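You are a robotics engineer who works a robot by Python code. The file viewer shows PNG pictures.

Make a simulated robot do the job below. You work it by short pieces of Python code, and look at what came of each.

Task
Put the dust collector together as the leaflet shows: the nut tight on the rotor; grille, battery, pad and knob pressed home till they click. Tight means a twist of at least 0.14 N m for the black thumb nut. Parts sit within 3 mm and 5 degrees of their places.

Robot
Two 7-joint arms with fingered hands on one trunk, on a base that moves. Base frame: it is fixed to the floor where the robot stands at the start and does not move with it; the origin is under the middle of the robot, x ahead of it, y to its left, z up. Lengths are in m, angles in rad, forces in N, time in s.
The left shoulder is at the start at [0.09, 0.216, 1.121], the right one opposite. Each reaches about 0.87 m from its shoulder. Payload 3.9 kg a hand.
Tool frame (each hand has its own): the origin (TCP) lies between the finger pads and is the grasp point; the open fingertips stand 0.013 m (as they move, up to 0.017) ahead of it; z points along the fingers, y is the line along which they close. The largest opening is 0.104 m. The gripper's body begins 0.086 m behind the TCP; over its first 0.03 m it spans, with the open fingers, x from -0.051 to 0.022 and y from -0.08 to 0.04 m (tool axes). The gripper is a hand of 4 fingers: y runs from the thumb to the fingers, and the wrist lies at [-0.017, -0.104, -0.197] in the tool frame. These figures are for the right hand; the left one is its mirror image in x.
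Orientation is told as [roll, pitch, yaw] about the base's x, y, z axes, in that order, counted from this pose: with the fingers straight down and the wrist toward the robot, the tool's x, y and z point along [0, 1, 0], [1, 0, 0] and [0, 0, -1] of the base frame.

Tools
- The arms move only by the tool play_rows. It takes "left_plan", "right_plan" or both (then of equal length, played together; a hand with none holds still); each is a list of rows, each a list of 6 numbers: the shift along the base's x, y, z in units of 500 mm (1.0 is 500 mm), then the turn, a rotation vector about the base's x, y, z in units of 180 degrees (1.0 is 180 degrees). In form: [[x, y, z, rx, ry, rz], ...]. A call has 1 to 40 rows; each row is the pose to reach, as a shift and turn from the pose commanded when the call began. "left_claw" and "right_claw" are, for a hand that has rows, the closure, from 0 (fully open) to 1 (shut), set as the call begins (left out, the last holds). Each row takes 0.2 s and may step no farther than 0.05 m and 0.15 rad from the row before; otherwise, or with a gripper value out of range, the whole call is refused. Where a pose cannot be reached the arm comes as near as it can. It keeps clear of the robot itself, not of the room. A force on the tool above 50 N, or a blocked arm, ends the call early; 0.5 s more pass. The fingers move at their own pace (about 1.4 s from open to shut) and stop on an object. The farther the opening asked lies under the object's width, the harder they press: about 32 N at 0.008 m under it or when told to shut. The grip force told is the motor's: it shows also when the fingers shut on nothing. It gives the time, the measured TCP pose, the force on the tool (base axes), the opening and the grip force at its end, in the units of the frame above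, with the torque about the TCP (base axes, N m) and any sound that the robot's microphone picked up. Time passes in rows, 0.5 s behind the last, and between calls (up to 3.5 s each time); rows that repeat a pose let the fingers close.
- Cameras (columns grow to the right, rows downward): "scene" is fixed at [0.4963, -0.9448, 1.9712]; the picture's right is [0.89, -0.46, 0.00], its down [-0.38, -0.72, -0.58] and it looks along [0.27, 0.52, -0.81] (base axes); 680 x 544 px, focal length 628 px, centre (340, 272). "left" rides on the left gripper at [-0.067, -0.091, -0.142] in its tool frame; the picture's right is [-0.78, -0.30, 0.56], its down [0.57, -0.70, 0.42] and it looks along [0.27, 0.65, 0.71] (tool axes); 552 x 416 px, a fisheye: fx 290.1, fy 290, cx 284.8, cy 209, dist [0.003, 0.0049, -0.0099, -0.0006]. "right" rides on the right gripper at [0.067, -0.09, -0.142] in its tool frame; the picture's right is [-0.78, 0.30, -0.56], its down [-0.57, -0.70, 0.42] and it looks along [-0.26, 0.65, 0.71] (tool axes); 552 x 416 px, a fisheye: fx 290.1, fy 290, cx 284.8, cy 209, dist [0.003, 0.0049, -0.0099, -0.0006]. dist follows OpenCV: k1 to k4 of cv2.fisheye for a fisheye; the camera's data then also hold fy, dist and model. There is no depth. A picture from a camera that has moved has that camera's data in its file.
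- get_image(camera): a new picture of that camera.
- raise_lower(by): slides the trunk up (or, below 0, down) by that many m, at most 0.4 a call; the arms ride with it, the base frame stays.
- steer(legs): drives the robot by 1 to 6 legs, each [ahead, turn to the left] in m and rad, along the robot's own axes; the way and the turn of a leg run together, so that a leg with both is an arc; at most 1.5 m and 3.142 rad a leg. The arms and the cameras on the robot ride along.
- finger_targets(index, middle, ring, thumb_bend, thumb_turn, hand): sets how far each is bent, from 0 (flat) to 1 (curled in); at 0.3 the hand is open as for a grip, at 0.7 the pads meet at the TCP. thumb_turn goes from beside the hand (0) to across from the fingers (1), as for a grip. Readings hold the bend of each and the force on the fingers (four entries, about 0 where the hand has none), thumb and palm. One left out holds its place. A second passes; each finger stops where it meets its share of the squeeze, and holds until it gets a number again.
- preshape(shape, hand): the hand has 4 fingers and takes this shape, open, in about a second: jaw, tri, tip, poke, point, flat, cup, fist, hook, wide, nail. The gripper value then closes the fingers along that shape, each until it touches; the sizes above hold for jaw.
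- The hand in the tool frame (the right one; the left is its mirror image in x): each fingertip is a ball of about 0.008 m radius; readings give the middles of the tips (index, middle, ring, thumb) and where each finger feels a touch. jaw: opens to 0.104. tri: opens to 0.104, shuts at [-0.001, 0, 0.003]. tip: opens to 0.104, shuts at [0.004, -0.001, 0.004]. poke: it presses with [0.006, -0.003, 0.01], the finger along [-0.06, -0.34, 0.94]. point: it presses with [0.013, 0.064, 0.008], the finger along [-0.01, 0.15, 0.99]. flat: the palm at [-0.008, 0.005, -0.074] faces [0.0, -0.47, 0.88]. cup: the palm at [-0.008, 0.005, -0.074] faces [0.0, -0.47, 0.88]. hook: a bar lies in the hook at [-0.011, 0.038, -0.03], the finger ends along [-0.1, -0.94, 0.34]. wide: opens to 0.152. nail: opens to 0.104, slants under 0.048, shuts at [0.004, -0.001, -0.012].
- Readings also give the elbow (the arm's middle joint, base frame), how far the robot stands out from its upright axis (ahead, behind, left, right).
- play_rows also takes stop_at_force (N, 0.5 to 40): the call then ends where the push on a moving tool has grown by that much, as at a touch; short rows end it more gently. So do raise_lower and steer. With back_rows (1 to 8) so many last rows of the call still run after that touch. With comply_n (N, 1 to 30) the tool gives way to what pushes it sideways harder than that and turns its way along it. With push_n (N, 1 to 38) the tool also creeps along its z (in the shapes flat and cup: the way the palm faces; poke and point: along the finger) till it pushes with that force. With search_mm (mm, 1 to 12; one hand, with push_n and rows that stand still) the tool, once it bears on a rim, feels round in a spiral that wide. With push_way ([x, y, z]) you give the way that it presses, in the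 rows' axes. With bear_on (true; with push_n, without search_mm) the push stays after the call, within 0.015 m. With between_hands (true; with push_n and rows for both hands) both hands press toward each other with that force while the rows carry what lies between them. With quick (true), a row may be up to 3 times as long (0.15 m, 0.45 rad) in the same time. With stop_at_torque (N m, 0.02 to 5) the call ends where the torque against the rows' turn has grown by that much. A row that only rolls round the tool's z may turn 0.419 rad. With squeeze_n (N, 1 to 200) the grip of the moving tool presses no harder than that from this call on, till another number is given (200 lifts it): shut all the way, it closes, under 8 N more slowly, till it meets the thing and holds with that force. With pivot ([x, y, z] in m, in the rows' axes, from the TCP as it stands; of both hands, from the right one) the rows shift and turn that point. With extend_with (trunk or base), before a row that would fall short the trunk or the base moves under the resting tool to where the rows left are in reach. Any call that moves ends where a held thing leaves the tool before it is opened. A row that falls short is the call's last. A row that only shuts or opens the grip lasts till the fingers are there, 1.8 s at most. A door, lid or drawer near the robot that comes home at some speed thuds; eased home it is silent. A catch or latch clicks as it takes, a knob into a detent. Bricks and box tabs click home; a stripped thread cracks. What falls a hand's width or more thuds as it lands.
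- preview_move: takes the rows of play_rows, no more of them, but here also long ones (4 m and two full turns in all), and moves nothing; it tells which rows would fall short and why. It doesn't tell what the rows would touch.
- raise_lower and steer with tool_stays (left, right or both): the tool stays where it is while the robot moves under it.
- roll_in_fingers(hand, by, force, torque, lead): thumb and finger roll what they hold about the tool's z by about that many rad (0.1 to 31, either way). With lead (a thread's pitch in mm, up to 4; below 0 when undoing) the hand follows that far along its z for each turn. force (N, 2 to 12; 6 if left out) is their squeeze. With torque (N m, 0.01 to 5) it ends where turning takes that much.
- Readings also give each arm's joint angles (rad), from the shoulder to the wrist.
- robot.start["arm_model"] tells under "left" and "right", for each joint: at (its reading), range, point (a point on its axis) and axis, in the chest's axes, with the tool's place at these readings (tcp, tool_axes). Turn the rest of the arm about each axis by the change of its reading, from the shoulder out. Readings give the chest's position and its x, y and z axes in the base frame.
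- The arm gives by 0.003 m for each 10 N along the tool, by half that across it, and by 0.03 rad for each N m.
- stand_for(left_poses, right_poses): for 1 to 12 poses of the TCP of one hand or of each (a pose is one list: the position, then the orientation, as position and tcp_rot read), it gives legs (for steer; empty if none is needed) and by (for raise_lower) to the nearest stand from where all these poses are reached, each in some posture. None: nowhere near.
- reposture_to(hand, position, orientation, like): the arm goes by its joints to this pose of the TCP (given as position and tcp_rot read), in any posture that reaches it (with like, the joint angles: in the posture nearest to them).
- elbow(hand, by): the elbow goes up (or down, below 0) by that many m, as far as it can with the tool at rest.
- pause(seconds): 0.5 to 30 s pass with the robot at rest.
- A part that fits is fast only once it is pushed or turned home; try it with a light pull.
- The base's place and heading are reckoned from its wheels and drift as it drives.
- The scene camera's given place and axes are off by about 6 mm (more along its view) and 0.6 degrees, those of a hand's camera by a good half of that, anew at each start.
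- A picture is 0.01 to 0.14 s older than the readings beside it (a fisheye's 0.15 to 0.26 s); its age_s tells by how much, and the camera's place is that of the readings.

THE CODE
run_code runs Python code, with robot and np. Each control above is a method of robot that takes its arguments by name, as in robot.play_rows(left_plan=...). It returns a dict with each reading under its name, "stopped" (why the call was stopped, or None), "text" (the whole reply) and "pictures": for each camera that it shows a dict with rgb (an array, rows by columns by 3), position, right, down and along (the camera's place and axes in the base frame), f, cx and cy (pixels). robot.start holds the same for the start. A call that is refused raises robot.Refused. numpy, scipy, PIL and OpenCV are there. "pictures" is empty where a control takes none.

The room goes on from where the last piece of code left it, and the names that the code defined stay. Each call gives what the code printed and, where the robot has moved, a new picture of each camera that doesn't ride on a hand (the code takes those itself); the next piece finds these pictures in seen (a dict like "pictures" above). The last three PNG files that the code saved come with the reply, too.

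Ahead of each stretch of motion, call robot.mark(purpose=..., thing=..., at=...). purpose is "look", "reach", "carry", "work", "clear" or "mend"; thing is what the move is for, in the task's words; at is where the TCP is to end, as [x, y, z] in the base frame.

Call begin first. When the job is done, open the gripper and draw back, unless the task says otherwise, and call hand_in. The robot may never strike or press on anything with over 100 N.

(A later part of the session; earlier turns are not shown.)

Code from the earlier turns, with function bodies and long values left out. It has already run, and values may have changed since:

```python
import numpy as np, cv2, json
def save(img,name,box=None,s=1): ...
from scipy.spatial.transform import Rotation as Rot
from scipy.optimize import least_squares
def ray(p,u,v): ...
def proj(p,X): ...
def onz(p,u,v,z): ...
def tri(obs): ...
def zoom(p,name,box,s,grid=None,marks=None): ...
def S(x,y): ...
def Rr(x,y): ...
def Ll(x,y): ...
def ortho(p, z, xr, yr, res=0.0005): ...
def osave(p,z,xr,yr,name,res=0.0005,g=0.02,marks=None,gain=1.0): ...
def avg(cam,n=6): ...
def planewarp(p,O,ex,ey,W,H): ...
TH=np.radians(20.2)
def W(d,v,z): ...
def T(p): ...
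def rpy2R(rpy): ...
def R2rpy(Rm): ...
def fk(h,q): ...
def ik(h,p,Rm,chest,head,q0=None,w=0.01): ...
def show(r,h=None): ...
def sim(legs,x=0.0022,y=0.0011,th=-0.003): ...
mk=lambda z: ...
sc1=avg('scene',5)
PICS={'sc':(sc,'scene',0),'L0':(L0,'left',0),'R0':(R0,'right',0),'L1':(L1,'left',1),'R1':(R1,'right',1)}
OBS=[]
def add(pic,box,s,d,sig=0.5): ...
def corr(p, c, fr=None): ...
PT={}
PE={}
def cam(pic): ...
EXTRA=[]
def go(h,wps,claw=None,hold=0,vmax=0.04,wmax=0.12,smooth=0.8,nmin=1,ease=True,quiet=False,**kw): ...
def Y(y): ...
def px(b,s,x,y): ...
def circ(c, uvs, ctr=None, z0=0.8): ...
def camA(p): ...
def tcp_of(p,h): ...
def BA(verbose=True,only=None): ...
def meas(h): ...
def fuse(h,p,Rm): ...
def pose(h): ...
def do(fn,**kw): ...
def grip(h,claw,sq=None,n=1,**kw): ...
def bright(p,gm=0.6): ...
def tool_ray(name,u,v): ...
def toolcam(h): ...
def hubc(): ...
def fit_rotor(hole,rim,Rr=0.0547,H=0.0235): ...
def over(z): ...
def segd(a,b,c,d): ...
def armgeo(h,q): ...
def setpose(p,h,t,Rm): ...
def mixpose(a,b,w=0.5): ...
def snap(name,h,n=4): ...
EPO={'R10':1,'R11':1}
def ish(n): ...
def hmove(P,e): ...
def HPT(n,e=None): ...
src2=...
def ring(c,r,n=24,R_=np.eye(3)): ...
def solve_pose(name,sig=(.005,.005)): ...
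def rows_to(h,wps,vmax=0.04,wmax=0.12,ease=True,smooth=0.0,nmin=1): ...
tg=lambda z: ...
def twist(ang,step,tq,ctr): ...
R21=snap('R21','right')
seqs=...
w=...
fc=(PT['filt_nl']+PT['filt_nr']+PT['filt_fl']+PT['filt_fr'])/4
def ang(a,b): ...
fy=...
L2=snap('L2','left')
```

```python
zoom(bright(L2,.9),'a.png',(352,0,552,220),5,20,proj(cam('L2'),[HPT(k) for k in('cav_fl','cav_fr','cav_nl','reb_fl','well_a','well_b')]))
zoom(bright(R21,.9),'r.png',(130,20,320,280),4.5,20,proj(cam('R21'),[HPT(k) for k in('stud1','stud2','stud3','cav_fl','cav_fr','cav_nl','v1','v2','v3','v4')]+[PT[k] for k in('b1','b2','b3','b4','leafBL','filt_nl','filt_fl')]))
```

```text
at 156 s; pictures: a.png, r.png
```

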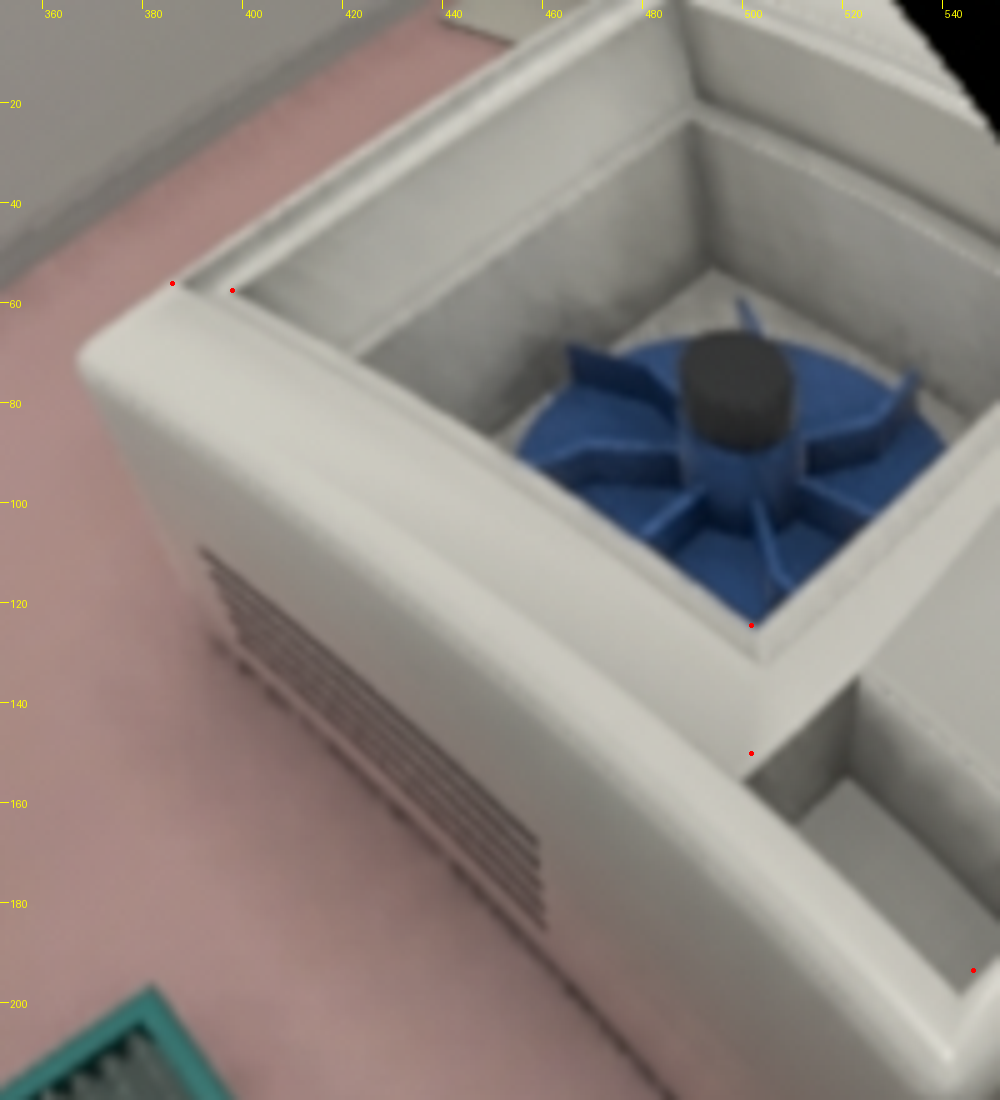

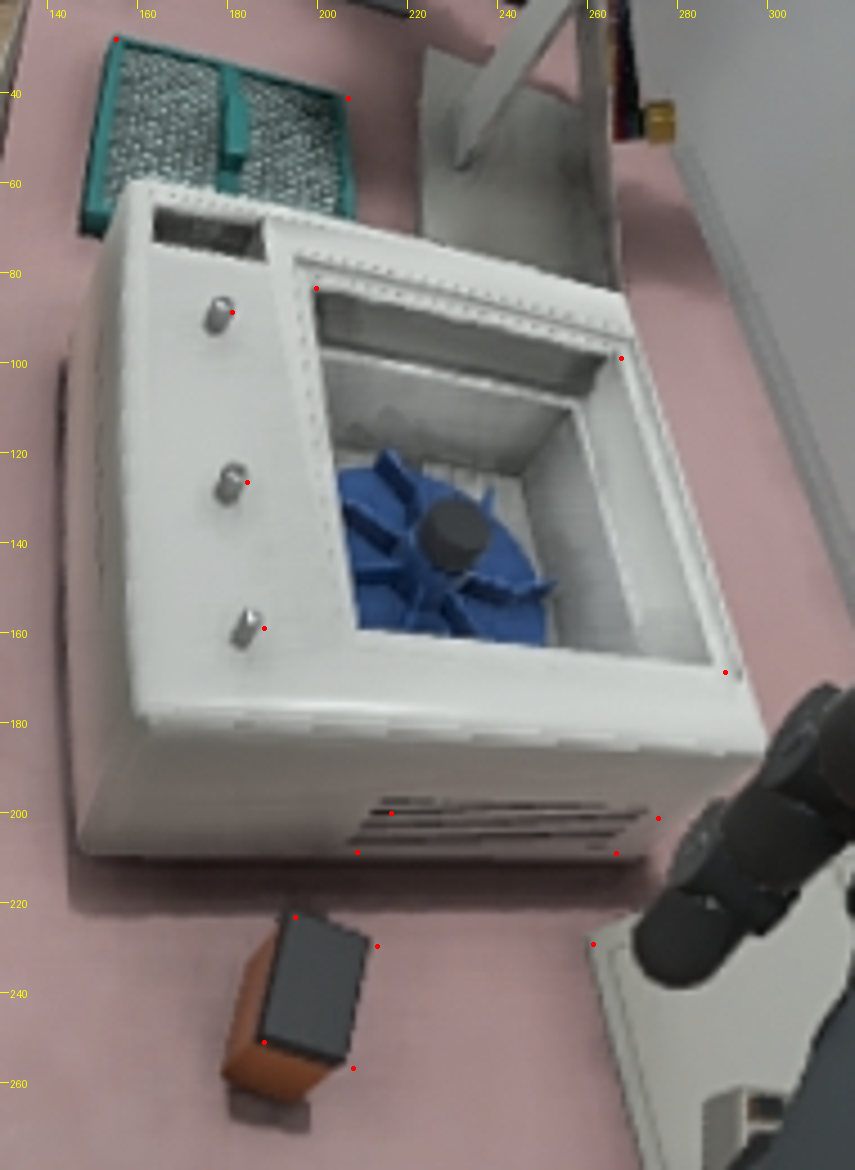

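```python
old=R21;R21=snap('R21','right',6)
g1=cv2.cvtColor(old['rgb'],cv2.COLOR_RGB2GRAY);g2=cv2.cvtColor(R21['rgb'],cv2.COLOR_RGB2GRAY)
d21=dict(stud1=(223,303),stud2=(236,471),stud3=(253,615),cav_fl=(614,353),cav_fr=(712,662),cav_nl=(314,288),cav_nr=(358,629),b1=(371,938),b2=(346,1060),b3=(260,1039),b4=(290,909),leafBL=(587,937),filt_nl=(115,36),filt_fl=(347,95),nuttop=(458,529))
P0=np.float32([px((130,20),4.5,*v) for v in d21.values()])
P1,st,_=cv2.calcOpticalFlowPyrLK(g1,g2,P0,None,winSize=(15,15));sh=np.median(P1-P0,0);print(sh)
for k,q in zip(d21,P0+sh): OBS.append(('R21',k,float(q[0]),float(q[1]),0.6))
add('L2',(240,180),5,dict(filt_fr=(712,85),filt_nr=(1072,650),filt_nl=(320,1032),stand=(450,108),fh_f=(610,451),fh_n=(640,494)),0.6)
add('L2',(352,0),5,dict(cav_fl=(232,289),cav_nl=(756,626),reb_fl=(180,284),low_fr=(692,119),nuttop=(738,369)),0.7)
tipL=np.array([px((240,180),5,224,211),px((240,180),5,114,296)])
EXTRA.append(lambda:((proj(toolcam('left'),L2['tips'][:2])-tipL)/1.0).ravel())
OBS[:]=[o for o in OBS if not(o[0]=='R10' and o[1]=='zzz')]
import time;t0=time.time()
src3=src2.replace("PE[k][:3]/PSIG[0],PE[k][3:]/PSIG[1]","PE[k][:3]/PSIG[0]/LOOSE.get(k,1),PE[k][3:]/PSIG[1]/LOOSE.get(k,1)")
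LOOSE={'R10':6,'R11':2,'R7':2,'R2':2,'R3':2};exec(src3)
BA(only=['spin','stud1','stud2','stud3','nuttop','cav_fl','cav_fr','cav_nl','cav_nr','reb_fl','reb_nl','low_fl','low_nl','low_fr','filt_nr','filt_nl','filt_fr','filt_fl','fh_n','fh_f','b1','b2','b3','b4']);print(time.time()-t0)
print(PE['L2'],PE['R21'])
```

```text
[-0.3145 -0.2987]
rms 0.5996948627759813
 bad R7 cav_fl [ 0.3476 -1.1997]
 bad R21 cav_nl [-0.9665 -1.6302]
scene [ 0.0013 -0.0006  0.0014  0.0037  0.0008 -0.001 ]
left [ 0.0017  0.0023 -0.0006 -0.004  -0.0002 -0.002 ]
right [ 0.0012 -0.0011 -0.0069 -0.0029  0.0007 -0.0047]
fr [-0.0016 -0.0032  0.0045]
HP {1: array([ 0.0009, -0.0002,  0.0027]), 2: array([-0.0002,  0.0003, -0.0025])}
b1 [ 0.8794 -0.4822  0.8449] T [ 0.6588 -0.7562  0.8449] sd [1.  1.  1.6]
b2 [ 0.8781 -0.5204  0.8453] T [ 0.6444 -0.7916  0.8453] sd [1.1 0.9 1.6]
b3 [ 0.8525 -0.5205  0.8449] T [ 0.6204 -0.7828  0.8449] sd [1.  1.  1.7]
b4 [ 0.854  -0.4819  0.8454] T [ 0.635  -0.7472  0.8454] sd [1.  1.  1.6]
cav_fl [ 0.915  -0.227   0.8838] T [ 0.7804 -0.529   0.8838] sd [1.  1.  1.3]
cav_fr [ 0.9655 -0.3667  0.8867] T [ 0.7794 -0.6775  0.8867] sd [1.  0.8 1.3]
cav_nl [ 0.7941 -0.2719  0.8835] T [ 0.6514 -0.5293  0.8835] sd [0.9 0.9 1.3]
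cav_nr [ 0.846  -0.4114  0.8848] T [ 0.6519 -0.6782  0.8848] sd [0.9 0.8 1.6]
fh_f [ 0.7459 -0.1272  0.8257] T [ 0.6561 -0.3769  0.8257] sd [1.  1.2 1.7]
fh_n [ 0.7365 -0.1318  0.8264] T [ 0.6457 -0.378   0.8264] sd [1.  1.2 1.7]
filt_fl [ 0.7711 -0.0177  0.8148] T [ 0.7175 -0.2829  0.8148] sd [1.2 1.5 1.8]
filt_fr [ 0.816  -0.1568  0.8157] T [ 0.7117 -0.4289  0.8157] sd [1.  1.  1.6]
filt_nl [ 0.6506 -0.0573  0.8145] T [ 0.5908 -0.2784  0.8145] sd [1.1 1.4 1.9]
filt_nr [ 0.696  -0.1959  0.813 ] T [ 0.5856 -0.4242  0.813 ] sd [0.9 1.  1.6]
low_fl [ 0.9141 -0.2344  0.8548] T [ 0.7769 -0.5356  0.8548] sd [1.1 1.1 1.6]
low_fr [ 0.9608 -0.3603  0.8538] T [ 0.7773 -0.6699  0.8538] sd [1.6 0.9 2.1]
low_nl [ 0.7993 -0.2772  0.8551] T [ 0.6544 -0.5362  0.8551] sd [1.  1.1 2.1]
nuttop [ 0.8799 -0.3192  0.8486] T [ 0.7156 -0.6034  0.8486] sd [1.3 1.1 1.5]
reb_fl [ 0.919  -0.217   0.8883] T [ 0.7876 -0.521   0.8883] sd [1.  1.  1.3]
reb_nl [ 0.7846 -0.2675  0.8883] T [ 0.644  -0.5219  0.8883] sd [0.9 1.  1.4]
spin [ 0.8797 -0.3193  0.8438] T [ 0.7153 -0.6034  0.8438] sd [0.9 0.8 1.3]
stud1 [ 0.7714 -0.3222  0.8996] T [ 0.6127 -0.5687  0.8996] sd [0.8 0.8 1.3]
stud2 [ 0.796  -0.3877  0.8998] T [ 0.6132 -0.6387  0.8998] sd [0.8 0.7 1.2]
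stud3 [ 0.8134 -0.4341  0.9002] T [ 0.6135 -0.6883  0.9002] sd [0.9 0.7 1.3]
9.626599788665771
[ 0.     -0.0002 -0.      0.0002 -0.0013 -0.0008] [ 0.0004  0.0006 -0.0003 -0.0016  0.0015 -0.0013]
at 156 s; pictures: none, as the robot has not moved
```

```python
fc=(PT['filt_nl']+PT['filt_nr']+PT['filt_fl']+PT['filt_fr'])/4
fy=np.mean([ang(PT['filt_fl'],PT['filt_nl']),ang(PT['filt_fr'],PT['filt_nr']),ang(PT['filt_nl'],PT['filt_nr'])-np.pi/2,ang(PT['filt_fl'],PT['filt_fr'])-np.pi/2]);print(T(fc),fy)
r=go('left',[(np.r_[fc[:2],.84],Y(fy))],claw=0.72,vmax=0.03,quiet=True)
r=go('left',[(np.r_[fc[:2],.821],Y(fy))],vmax=0.005,ease=False,stop_at_force=2)
```

```text
[ 0.6514 -0.3536  0.8145] -0.036909867448425664
t 158.3 stopped: stopped in row 4 (left hand): the force on the tool changed by as much as was asked; the commanded pose now lies on the row's line, as far along as the tool got
left pos [0.7329, -0.1072, 0.8291] T [ 0.6508 -0.3537  0.8291] rot [-0.002, -0.004, 0.316] F [0.7, 0.1, 0.1] M [-0.01, 0.0, 0.0] gap 0.0304 grip 0.2
   q [1.192, 0.738, -1.59, 1.988, -2.635, 1.271, -1.428] ff [0.3, 0.0, 0.1, 0.1, 0.0, 0.0] tips [[-0.009, 0.0219, 0.0043], [0.0113, 0.0227, 0.0038], [0.0301, -0.0072, -0.054], [0.0004, -0.0232, 0.0032]]
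  * left_touch [[-0.0126, 0.0225, 0.013], None, None, None]
  * left joints allow a turn about the tool's z of [2.793, -5.76]
  * stopped in row 4 (left hand) the force on the tool changed by as much as was asked; the commanded pose now lies on the row's line, as far along as the tool got
at 158 s; pictures: scene
```

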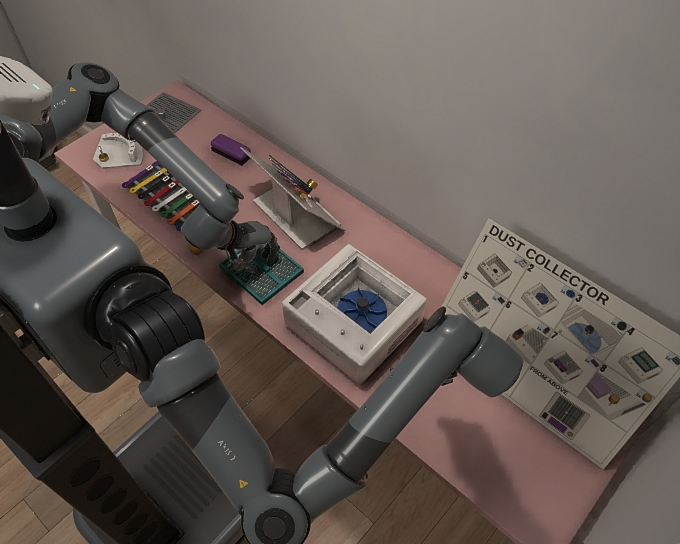

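```python
r=grip('left',1,14,n=6)
L3=snap('L3','left');
zoom(bright(L3,.7),'l.png',(180,120,500,416),3.5,20,np.vstack([proj(cam('L3'),[PT[k] for k in('filt_nl','filt_nr','filt_fr','fh_n','fh_f','stand')]),proj(toolcam('left'),L3['tips'][[0,1]])]))
```

```text
t 160.0 stopped: None
left pos [0.7328, -0.1072, 0.829] T [ 0.6507 -0.3536  0.829 ] rot [-0.002, -0.004, 0.316] F [-0.2, 0.8, 0.5] M [0.0, -0.05, -0.03] gap 0.0075 grip 13.8
   q [1.192, 0.738, -1.59, 1.988, -2.635, 1.271, -1.428] ff [7.9, 5.8, 0.1, 0.0, 12.1, 0.0] tips [[-0.0081, 0.0088, 0.0041], [0.0102, 0.0091, 0.0038], [0.0299, -0.0071, -0.058], [0.0, -0.0137, 0.0021]]
  * left_mean force [0.06, 0.26, 0.62]
  * left_touch [[-0.0077, 0.0037, 0.0048], [0.0105, 0.0028, 0.0036], None, [-0.0005, -0.0084, 0.0024]]
  * right_mean force [0.1, -0.16, 0.06]
  * left joints allow a turn about the tool's z of [2.793, -5.76]
at 160 s; pictures: scene, l.png
```

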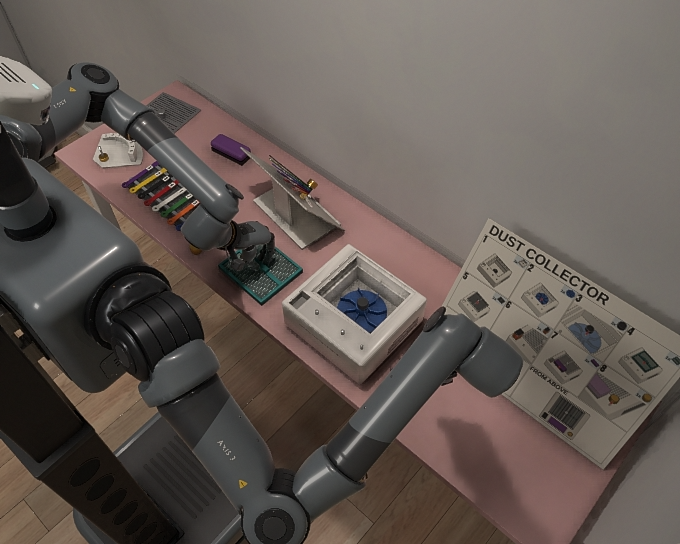

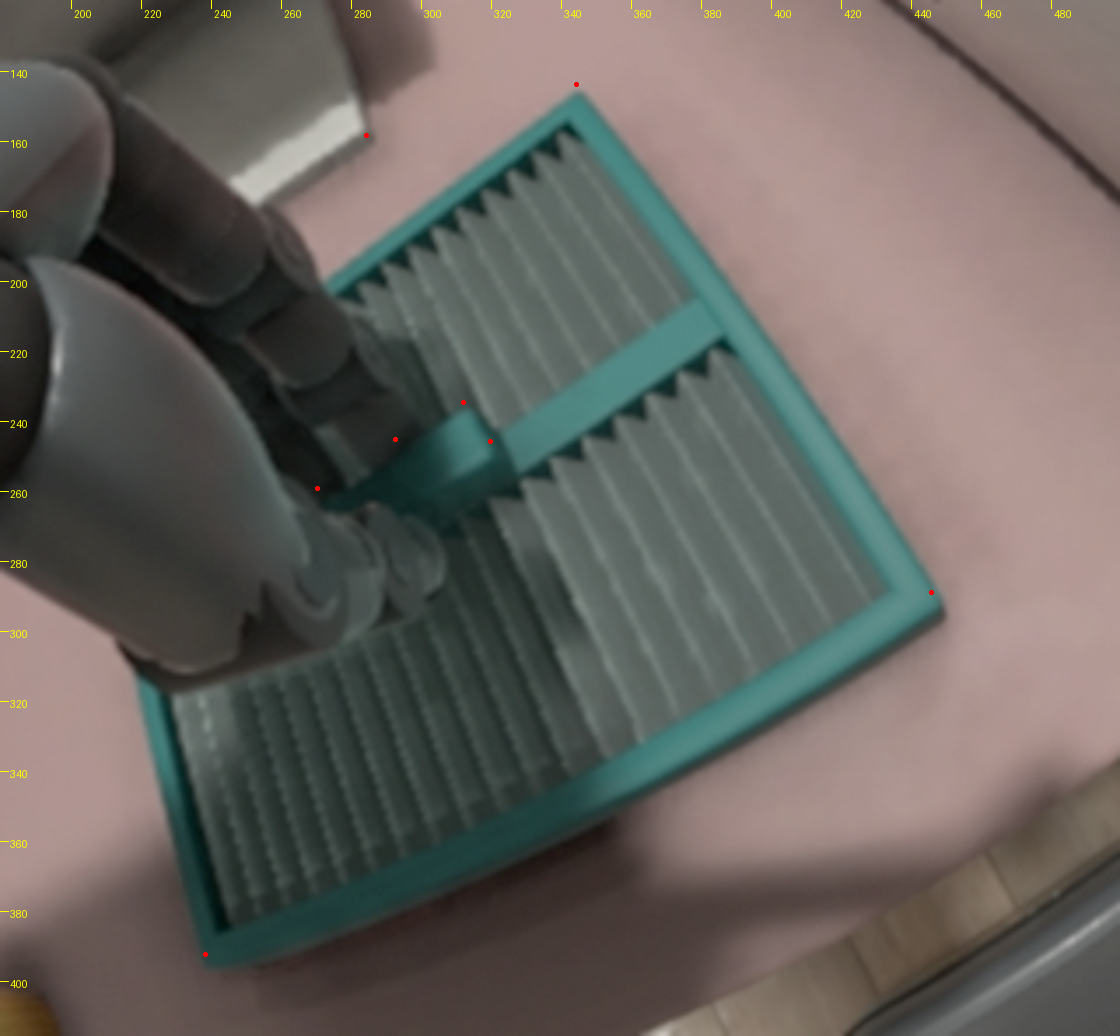

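```python
robot.mark(purpose='carry',thing='filter',at=[0.882,-0.319,0.884])
cc=np.mean([HPT(k) for k in('cav_fl','cav_fr','cav_nl','cav_nr')],0);print(T(cc))
p,Rm=pose('left')
off=np.array([0,-.0022,0]);Rf=Y(0.0)
tg=lambda z:np.r_[cc[:2],z]-Rf@off
r=go('left',[(p+[0,0,.04],None),(W(.655,-.37,.945),Y(-.02)),(W(.68,-.54,.95),Rf),(tg(.95),Rf),(tg(.932),Rf)],vmax=0.03,smooth=0.7)
L4=snap('L4','left');save(bright(L4,.8)['rgb'],'l.png',None,2)
R22=snap('R22','right');zoom(R22,'r.png',(120,30,330,220),5,20)
```

```text
[ 0.7156 -0.6032  0.8847]
t 163.7 stopped: None
left pos [0.8825, -0.318, 0.9315] T [ 0.7184 -0.6032  0.9315] rot [0.004, 0.002, 0.351] F [-0.1, 0.6, -0.6] M [0.01, -0.02, 0.02] gap 0.0067 grip 14.0
   q [1.466, -0.014, -1.333, 1.127, -2.377, 1.386, -1.66] ff [6.5, 5.3, 0.0, 0.0, 12.1, 0.0] tips [[-0.0081, 0.0088, 0.0041], [0.0102, 0.0091, 0.0038], [0.0303, -0.0039, -0.064], [0.0, -0.0137, 0.0021]]
  * left_touch [[-0.0081, 0.0042, 0.0039], [0.0115, 0.0026, 0.0042], None, [0.0007, -0.0091, 0.0026]]
  * left joints allow a turn about the tool's z of [1.047, -0.349]
at 164 s; pictures: scene, l.png, r.png
```

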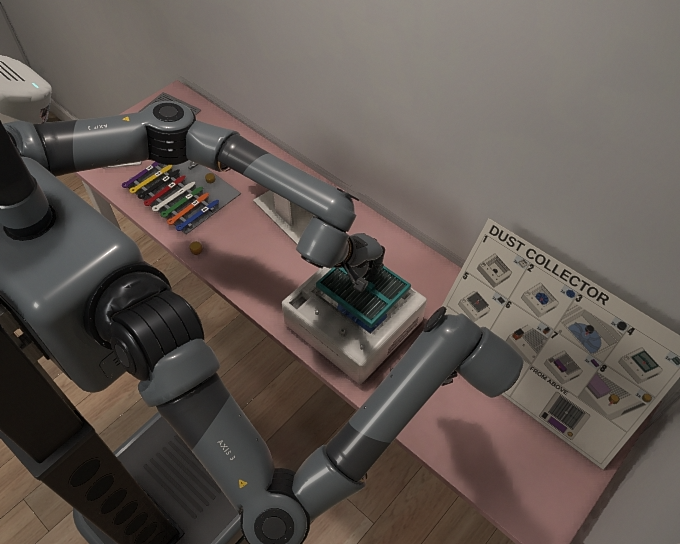

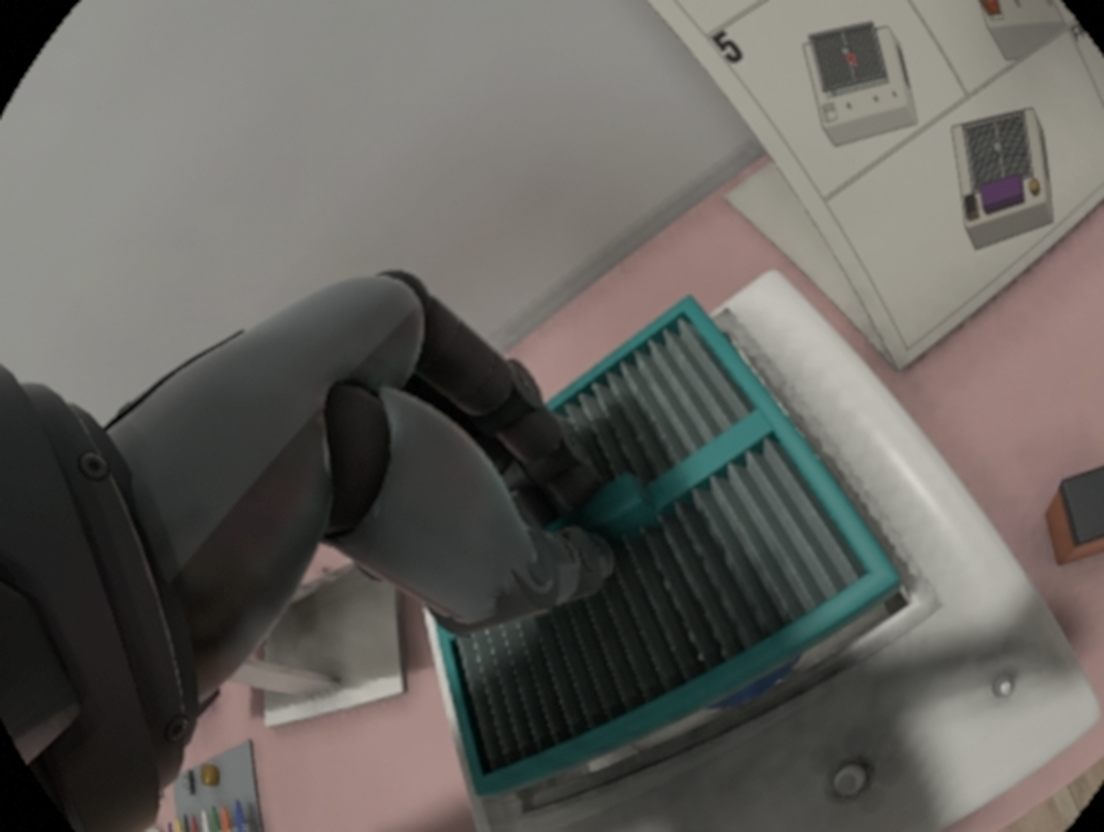

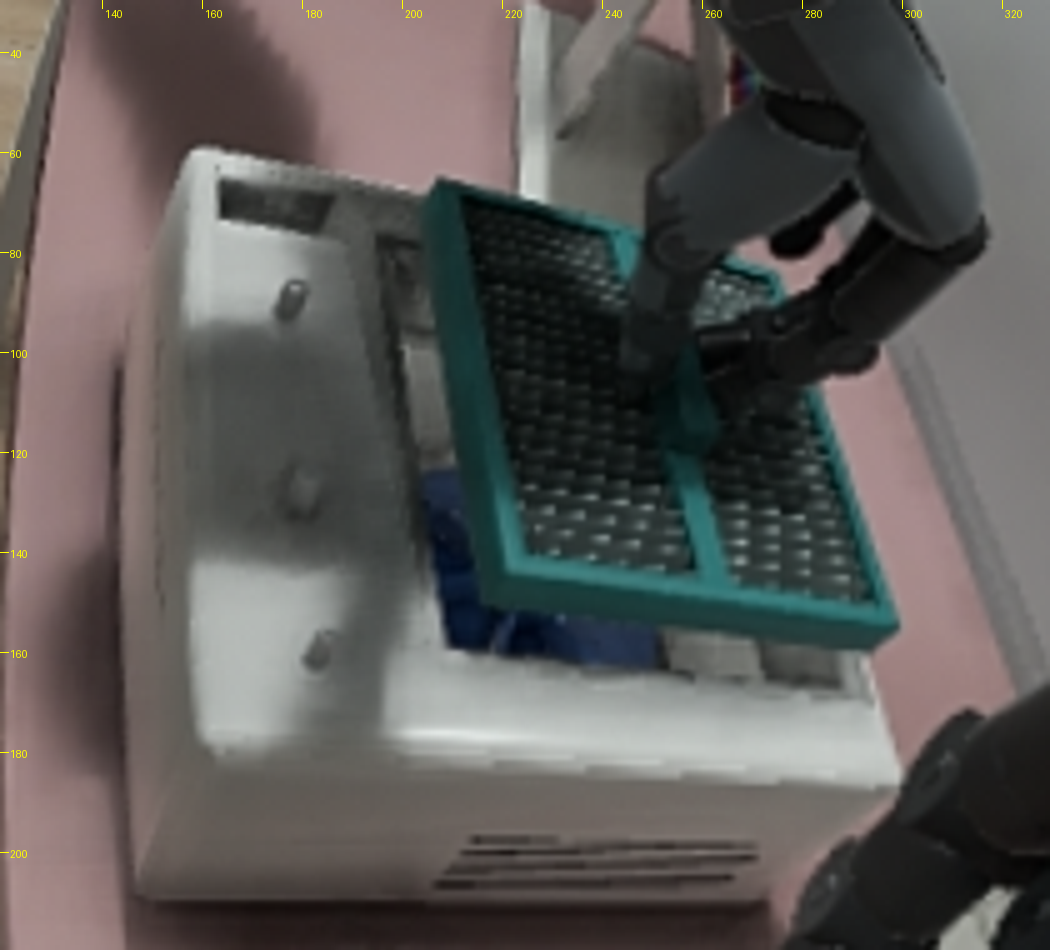

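```python
zoom(bright(L4,.6),'l.png',(300,120,552,416),4,20,proj(cam('L4'),[HPT(k) for k in('stud2','stud3','cav_nr','cav_nl','cav_fr')]+[PT['leafBL'],PT['frameBL']]))
zoom(bright(L4,.5),'a.png',(190,300,330,416),7,20,proj(cam('L4'),[HPT(k) for k in('cav_nl','reb_nl')]+[PT['stand']]))
```

```text
at 164 s; pictures: l.png, a.png
```

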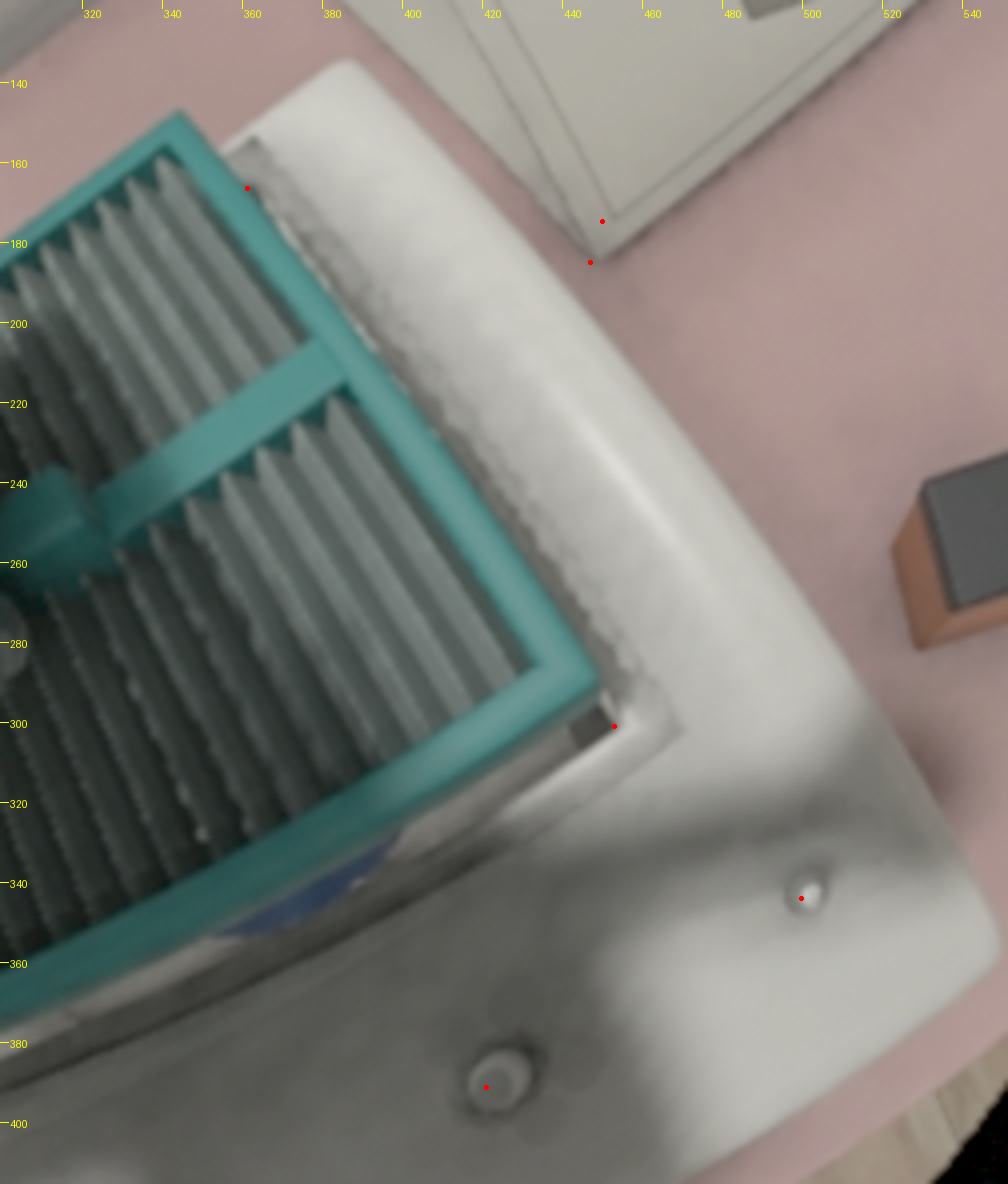

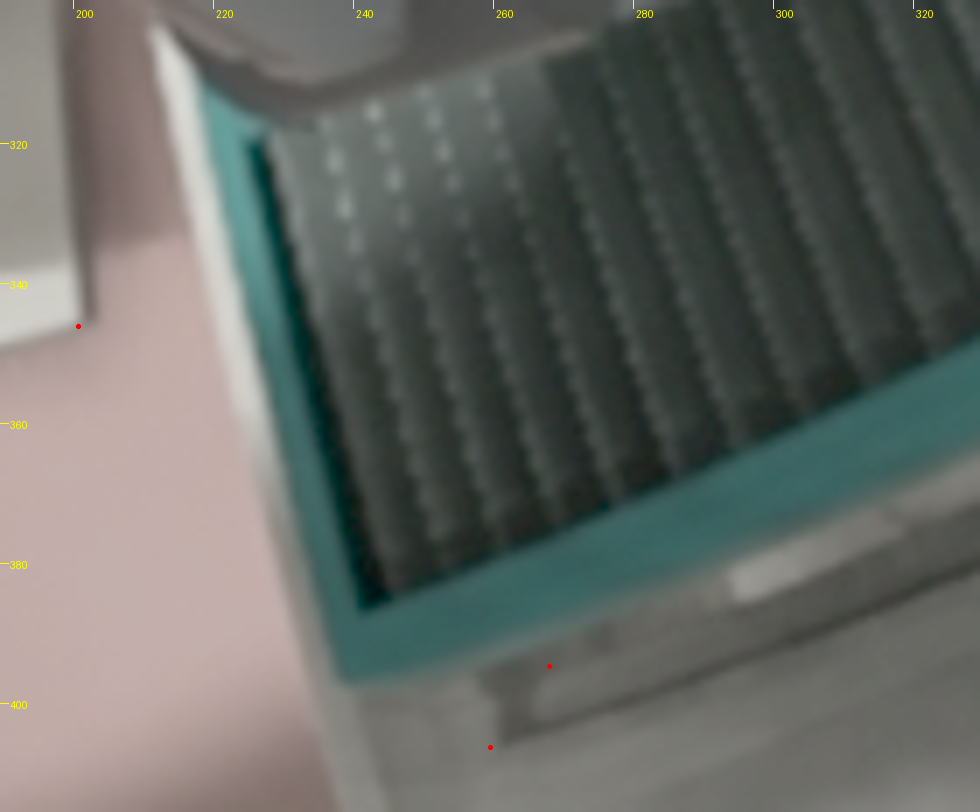

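```python
add('L4',(300,120),4,dict(stud2=(496,1084),stud3=(809,893),cav_nr=(622,724),frameBL=(615,216),leafBL=(601,258),reb_nr=(684,729),reb_fr=(254,135)),0.6)
add('L4',(190,300),7,dict(reb_nl=(500,747),stand=(84,322)),0.7)
for o in list(OBS):
    if o[0]=='R21' and not o[1].startswith(('filt','nuttop','cav_fl','cav_nl')): OBS.append(('R22',)+o[1:])
LOOSE['L4']=1.5
BA(only=['cav_fl','cav_fr','cav_nl','cav_nr'])
print(PE['L4'],PE['R22'])
def fit_box(obs,x0,prior=None):
    # obs: (picture, local point, (u,v)); x: centre (3), rotvec (3) in table axes
    RT=Rot.from_euler('z',TH).as_matrix()
    cs={o[0]:cam(o[0]) for o in obs}
    def P(x,l): return RT@(x[:3]+Rot.from_rotvec(x[3:6]).apply(l))
    def f(x):
        r=np.concatenate([(proj(cs[o[0]],P(x,np.array(o[1],float)))[0]-o[2])/.7 for o in obs])
        return r if prior is None else np.r_[r,prior(x)]
    s=least_squares(f,x0,x_scale=.001);C=np.linalg.inv(s.jac.T@s.jac)
    print('fit',s.x,'sd',np.sqrt(np.diag(C)),'res',np.round(s.fun[:2*len(obs)]*.7,1));return s.x
a,b_=.0631,.0729
b=(120,30)
obs=[('L4',(a,-b_,0),px((300,120),4,180,108)),('L4',(-a,-b_,0),px((300,120),4,599,680)),('L4',(-a,b_,0),px((190,300),7,340,685)),
('R22',(-a,b_,0),px(b,5,440,178)),('R22',(-a,-b_,0),px(b,5,506,573)),('R22',(a,-b_,0),px(b,5,899,627)),('R22',(a,b_,0),px(b,5,776,274)),
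('R22',(-a,-b_,-.015),px(b,5,481,603)),('R22',(a,-b_,-.015),px(b,5,869,648))]
xf=fit_box(obs,[.716,-.603,.918,0,0,0])
cs_=[HPT(k) for k in('cav_fl','cav_fr','cav_nl','cav_nr')];cc=np.mean(cs_,0);print(T(cc),[T(c) for c in cs_])
print('housing yaw',ang(HPT('stud1'),HPT('stud3'))-np.pi/2,ang(cs_[0],cs_[2]),ang(cs_[1],cs_[3]),ang(cs_[0],cs_[1])-np.pi/2,ang(cs_[2],cs_[3])-np.pi/2)
```

```text
rms 0.5893152211961815
 bad R7 cav_fl [ 0.3639 -1.1698]
 bad R21 cav_nl [-0.9974 -1.6694]
scene [ 0.0017 -0.0009  0.0017  0.0034  0.0008 -0.0005]
left [ 0.0015  0.0025 -0.0001 -0.0036  0.0004 -0.0021]
right [ 0.001  -0.0012 -0.0069 -0.0037  0.0015 -0.0044]
fr [-0.0017 -0.0028  0.0041]
HP {1: array([ 0.0008, -0.0002,  0.0029]), 2: array([-0.0002,  0.0007, -0.0005])}
cav_fl [ 0.9151 -0.2272  0.8837] T [ 0.7804 -0.5292  0.8837] sd [0.9 0.9 1.3]
cav_fr [ 0.9653 -0.367   0.8867] T [ 0.7792 -0.6777  0.8867] sd [1.  0.8 1.2]
cav_nl [ 0.7942 -0.2719  0.8834] T [ 0.6515 -0.5294  0.8834] sd [0.8 0.8 1.2]
cav_nr [ 0.8458 -0.4114  0.8845] T [ 0.6518 -0.6782  0.8845] sd [0.9 0.7 1.4]
[-0.0006  0.0004  0.0003 -0.0014 -0.0022  0.0001] [ 0.0002  0.0003 -0.0001 -0.0016  0.0013  0.0001]
fit [ 0.7156 -0.6024  0.9181  0.0184  0.012   0.0175] sd [0.0003 0.0003 0.0005 0.0067 0.0066 0.003 ] res [ 0.3 -0.  -0.3 -0.4  0.3 -0.1 -0.4 -0.2 -0.2 -0.7 -0.1 -0.4  0.4 -0.7
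 -0.3  0.1 -0.2  0.7]
[ 0.7157 -0.6029  0.8846] [array([ 0.7804, -0.5286,  0.8837]), array([ 0.7791, -0.677 ,  0.8867]), array([ 0.6515, -0.5287,  0.8834]), array([ 0.6517, -0.6774,  0.8845])]
housing yaw 0.0061170379403032715 0.0009676089087354983 0.0031053099315634194 -0.008570796609592923 0.0012907180721641875
at 164 s; pictures: none, as the robot has not moved
```

```python
def corrpose(h,xf,goal_dv,goal_rv,k=(0.5,0.5,1)):
    p,Rm=pose(h);RT=Rot.from_euler('z',TH).as_matrix()
    dR=Rot.from_rotvec(RT@((np.array(goal_rv)-xf[3:6])*np.array(k))).as_matrix()
    c0=RT@xf[:3];c1=RT@np.r_[goal_dv[:2],xf[2]]
    return c1+dR@(p-c0),dR@Rm
p2,R2_=corrpose('left',xf,T(cc),[0,0,.002]);print(p2-pose('left')[0])
r=go('left',[(np.r_[p2[:2],.922],R2_),(np.r_[p2[:2],.879],R2_)],vmax=0.005,ease=False,smooth=0,stop_at_force=3)
L5=snap('L5','left');R23=snap('R23','right');zoom(R23,'r.png',(120,30,330,220),5,20)
```

```text
[ 0.0001 -0.0004  0.    ]
t 166.5 stopped: stopped in row 11 (left hand): the force on the tool changed by as much as was asked; the commanded pose now lies on the row's line, as far along as the tool got
left pos [0.8824, -0.3182, 0.884] T [ 0.7183 -0.6033  0.884 ] rot [-0.001, -0.005, 0.337] F [-0.7, 0.5, -0.9] M [-0.03, -0.02, -0.04] gap 0.0065 grip 13.8
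   q [1.461, -0.051, -1.449, 1.063, -2.354, 1.276, -1.611] ff [7.1, 5.4, 0.0, 0.1, 12.8, 0.0] tips [[-0.0068, 0.0094, 0.004], [0.0113, 0.0074, 0.0039], [0.0303, -0.0039, -0.064], [0.0002, -0.015, 0.0029]]
  * left_touch [[-0.0083, 0.0035, 0.0045], [0.0107, 0.0033, 0.0038], None, [0.0002, -0.0091, 0.0027]]
  * left joints allow a turn about the tool's z of [1.047, -0.349]
  * stopped in row 11 (left hand) the force on the tool changed by as much as was asked; the commanded pose now lies on the row's line, as far along as the tool got
at 167 s; pictures: scene, r.png
```

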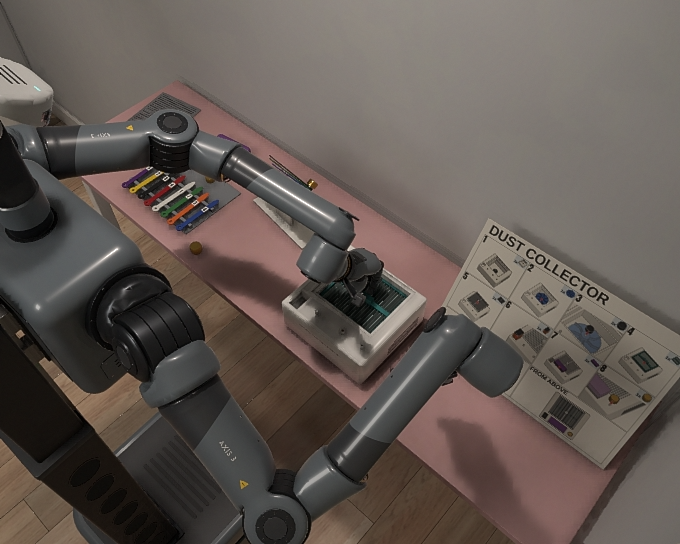

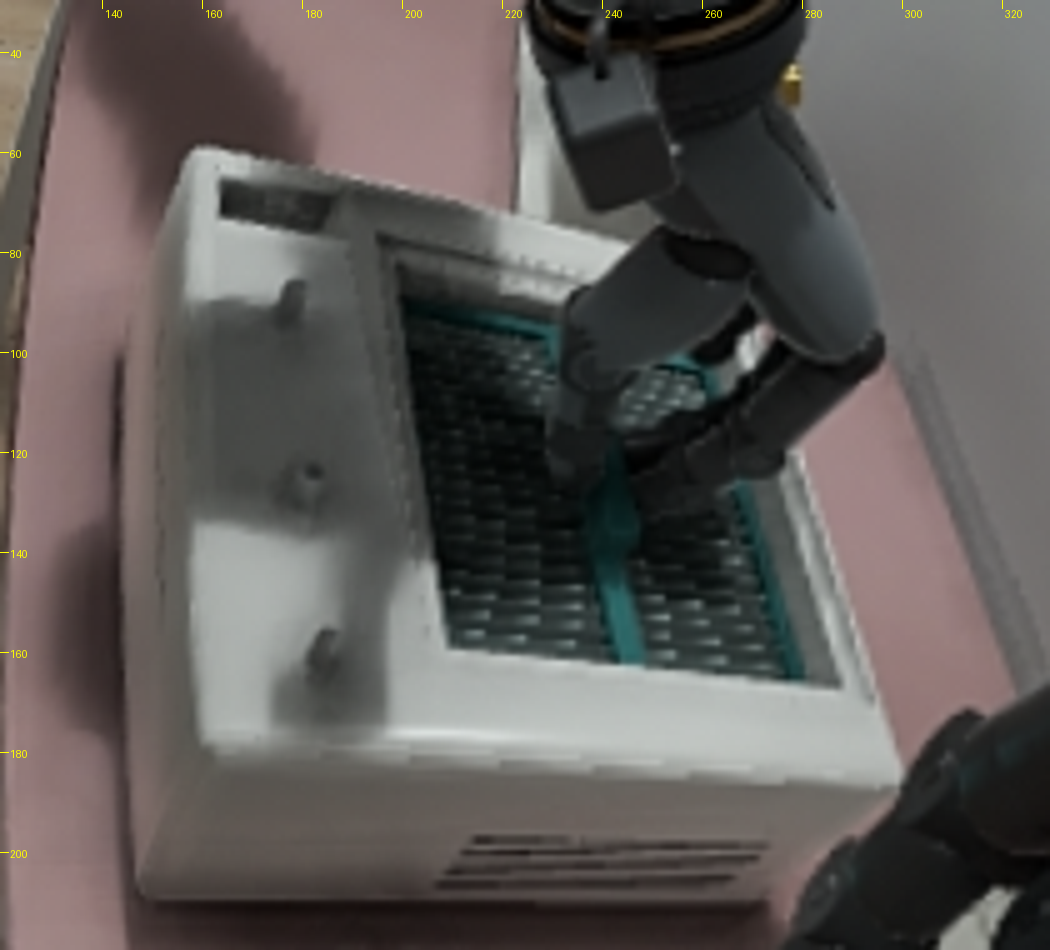

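```python
r=do('play_rows',left_plan=[[0.]*6]*3,push_n=4);show(r,'left')
PICS['sc1']=(sc1,'scene',0);EPO['sc1']=0
add('sc1',(90,70),7,dict(g_fl=(512,155),g_fr=(778,282),g_nr=(504,516),g_nl=(231,379),g_knob=(501,288)),0.5)
add('L0',(140,300),6,dict(g_fl=(128,357),g_fr=(265,120),g_nr=(452,382),g_nl=(288,628),g_knob=(230,367)),0.7)
for k in ('g_fl','g_fr','g_nr','g_nl','g_knob'):
    X,e=tri([(cam(o[0]),o[2],o[3]) for o in OBS if o[1]==k]);PT[k]=X;print(k,T(X),e)
gc=np.mean([PT[k] for k in('g_fl','g_fr','g_nr','g_nl')],0);print(T(gc))
robot.mark(purpose='clear',thing='filter',at=[0.88,-0.318,0.95])
r=grip('left',0.72)
p,Rm=pose('left')
wps=[(p+[0,0,.07],None),(W(.70,-.50,1.05),Y(.1)),(W(.75,-.02,1.05),Y(.7)),(W(.82,.19,.99),Y(.97)),(np.r_[gc[:2],.915],Y(1.0))]
rows=rows_to('left',wps,0.045,0.12,smooth=1.0);print(len(rows),robot.preview_move(left_plan=rows)['text'])
```

```text
t 167.3 stopped: None
left pos [0.8824, -0.3181, 0.8838] T [ 0.7183 -0.6032  0.8838] rot [-0.003, -0.005, 0.337] F [-2.1, 1.1, 5.0] M [-0.05, 0.01, 0.01] gap 0.0064 grip 13.7
   q [1.461, -0.051, -1.449, 1.059, -2.354, 1.274, -1.611] ff [9.0, 5.4, 0.0, 0.0, 15.1, 0.0] tips [[-0.0068, 0.0084, 0.0038], [0.0113, 0.0074, 0.0039], [0.0303, -0.0039, -0.064], [0.0002, -0.015, 0.0029]]
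  * left_mean force [-0.38, 0.1, 2.38]
  * left_touch [[-0.0093, 0.0046, 0.0059], [0.0111, 0.0032, 0.0039], None, [0.0, -0.0101, 0.0049]]
  * right_mean force [-0.17, -0.23, -0.09]
  * left joints allow a turn about the tool's z of [1.047, -0.349]
g_fl [0.8948 0.3153 0.8052] [1.7, 1.7]
g_fr [0.9142 0.17   0.8098] [0.6, 0.6]
g_nr [0.7544 0.1414 0.8115] [0.5, 0.5]
g_nl [0.7279 0.2744 0.8166] [1.7, 1.7]
g_knob [0.8301 0.2353 0.8216] [0.7, 0.7]
[0.8228 0.2253 0.8108]
t 169.8 stopped: None
left pos [0.8822, -0.3185, 0.8835] T [ 0.718  -0.6035  0.8835] rot [-0.001, -0.003, 0.337] F [-2.4, -0.2, -0.6] M [-0.02, 0.0, 0.02] gap 0.0289 grip 0.1
   q [1.461, -0.051, -1.449, 1.061, -2.353, 1.276, -1.611] ff [0.1, 0.0, 0.0, 0.0, 2.7, 0.0] tips [[-0.0088, 0.0207, 0.0027], [0.0106, 0.0162, 0.0023], [0.0303, -0.0064, -0.0554], [-0.0014, -0.0145, 0.0012]]
  * left_mean force [-0.04, 0.05, 0.94]
  * left_touch [None, None, None, [-0.0013, -0.0086, 0.001]]
  * right_mean force [-0.05, 0.01, 0.17]
  * left joints allow a turn about the tool's z of [1.047, -0.349]
25 every row is in reach
left fingertips at the last pose, as now bent (base frame): [[0.706, 0.513, 0.912], [0.687, 0.513, 0.914], [0.664, 0.496, 0.972], [0.691, 0.482, 0.915]]
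at 170 s; pictures: scene
```

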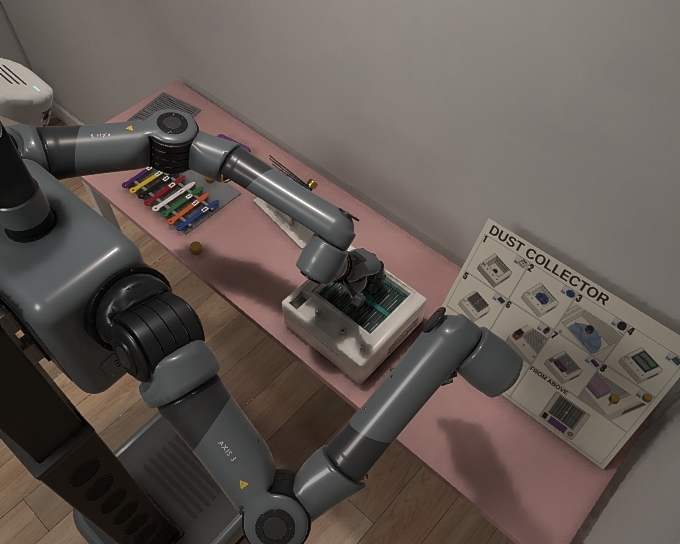

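```python
r=do('play_rows',left_plan=[[0,0,.002,0,0,0]]*3,left_claw=0.58);show(r,'left')
```

```text
t 171.1 stopped: None
left pos [0.8829, -0.3181, 0.8838] T [ 0.7188 -0.6034  0.8838] rot [-0.003, -0.001, 0.337] F [1.1, 1.4, 1.5] M [-0.03, 0.12, -0.03] gap 0.0457 grip 0.0
   q [1.461, -0.052, -1.447, 1.056, -2.351, 1.274, -1.616] ff [0.1, 0.0, 0.0, 0.0, 2.5, 0.0] tips [[-0.0087, 0.0284, 0.0038], [0.011, 0.0295, 0.0039], [0.0296, -0.0072, -0.0536], [0.0005, -0.0327, 0.0029]]
  * left_mean force [0.72, 0.82, 2.17]
  * left_touch [None, None, None, [-0.0033, -0.0381, 0.0132]]
  * right_mean force [-0.17, 0.2, 0.2]
  * left joints allow a turn about the tool's z of [1.047, -0.349]
at 171 s; pictures: scene
```

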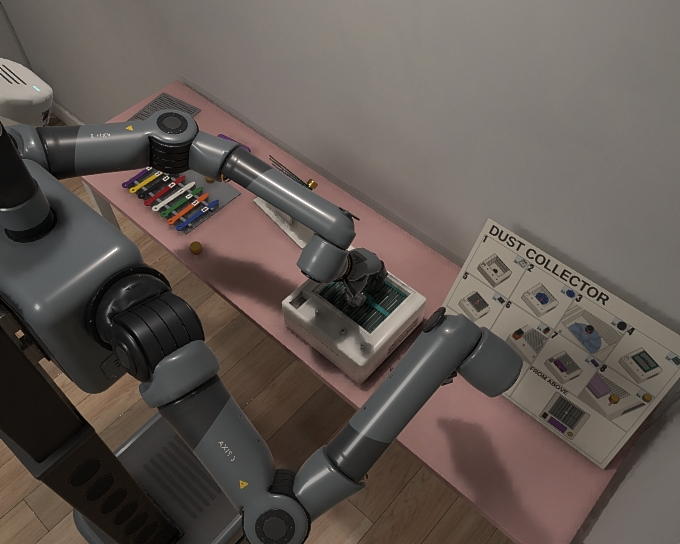

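```python
robot.mark(purpose='reach',thing='grille',at=[float(gc[0]),float(gc[1]),0.82])
p,Rm=pose('left');gk=PT['g_knob']
wps=[(p+[0,0,.07],None),(W(.70,-.50,1.05),Y(.1)),(W(.75,-.02,1.05),Y(.7)),(W(.82,.19,.99),Y(.97)),(np.r_[gk[:2],.915],Y(1.0))]
r=go('left',wps,vmax=0.043,smooth=1.0)
L6=snap('L6','left');save(bright(L6,.8)['rgb'],'l.png',None,2)
R24=snap('R24','right');zoom(R24,'r.png',(120,30,330,220),5,20)
```

```text
t 176.8 stopped: None
left pos [0.6974, 0.5086, 0.9146] T [0.8301 0.2365 0.9146] rot [0.0, 0.002, 1.35] F [-1.2, 0.0, 0.0] M [0.03, -0.03, 0.02] gap 0.0435 grip 0.1
   q [1.023, 1.344, -1.332, 0.934, -1.904, 0.853, -2.108] ff [0.1, 0.0, 0.0, 0.0, 0.0, 0.0] tips [[-0.009, 0.0306, 0.004], [0.011, 0.0295, 0.0039], [0.0296, -0.0072, -0.0536], [0.0002, -0.0314, 0.0028]]
  * left joints allow a turn about the tool's z of [0.524, -0.873]
at 177 s; pictures: scene, l.png, r.png
```

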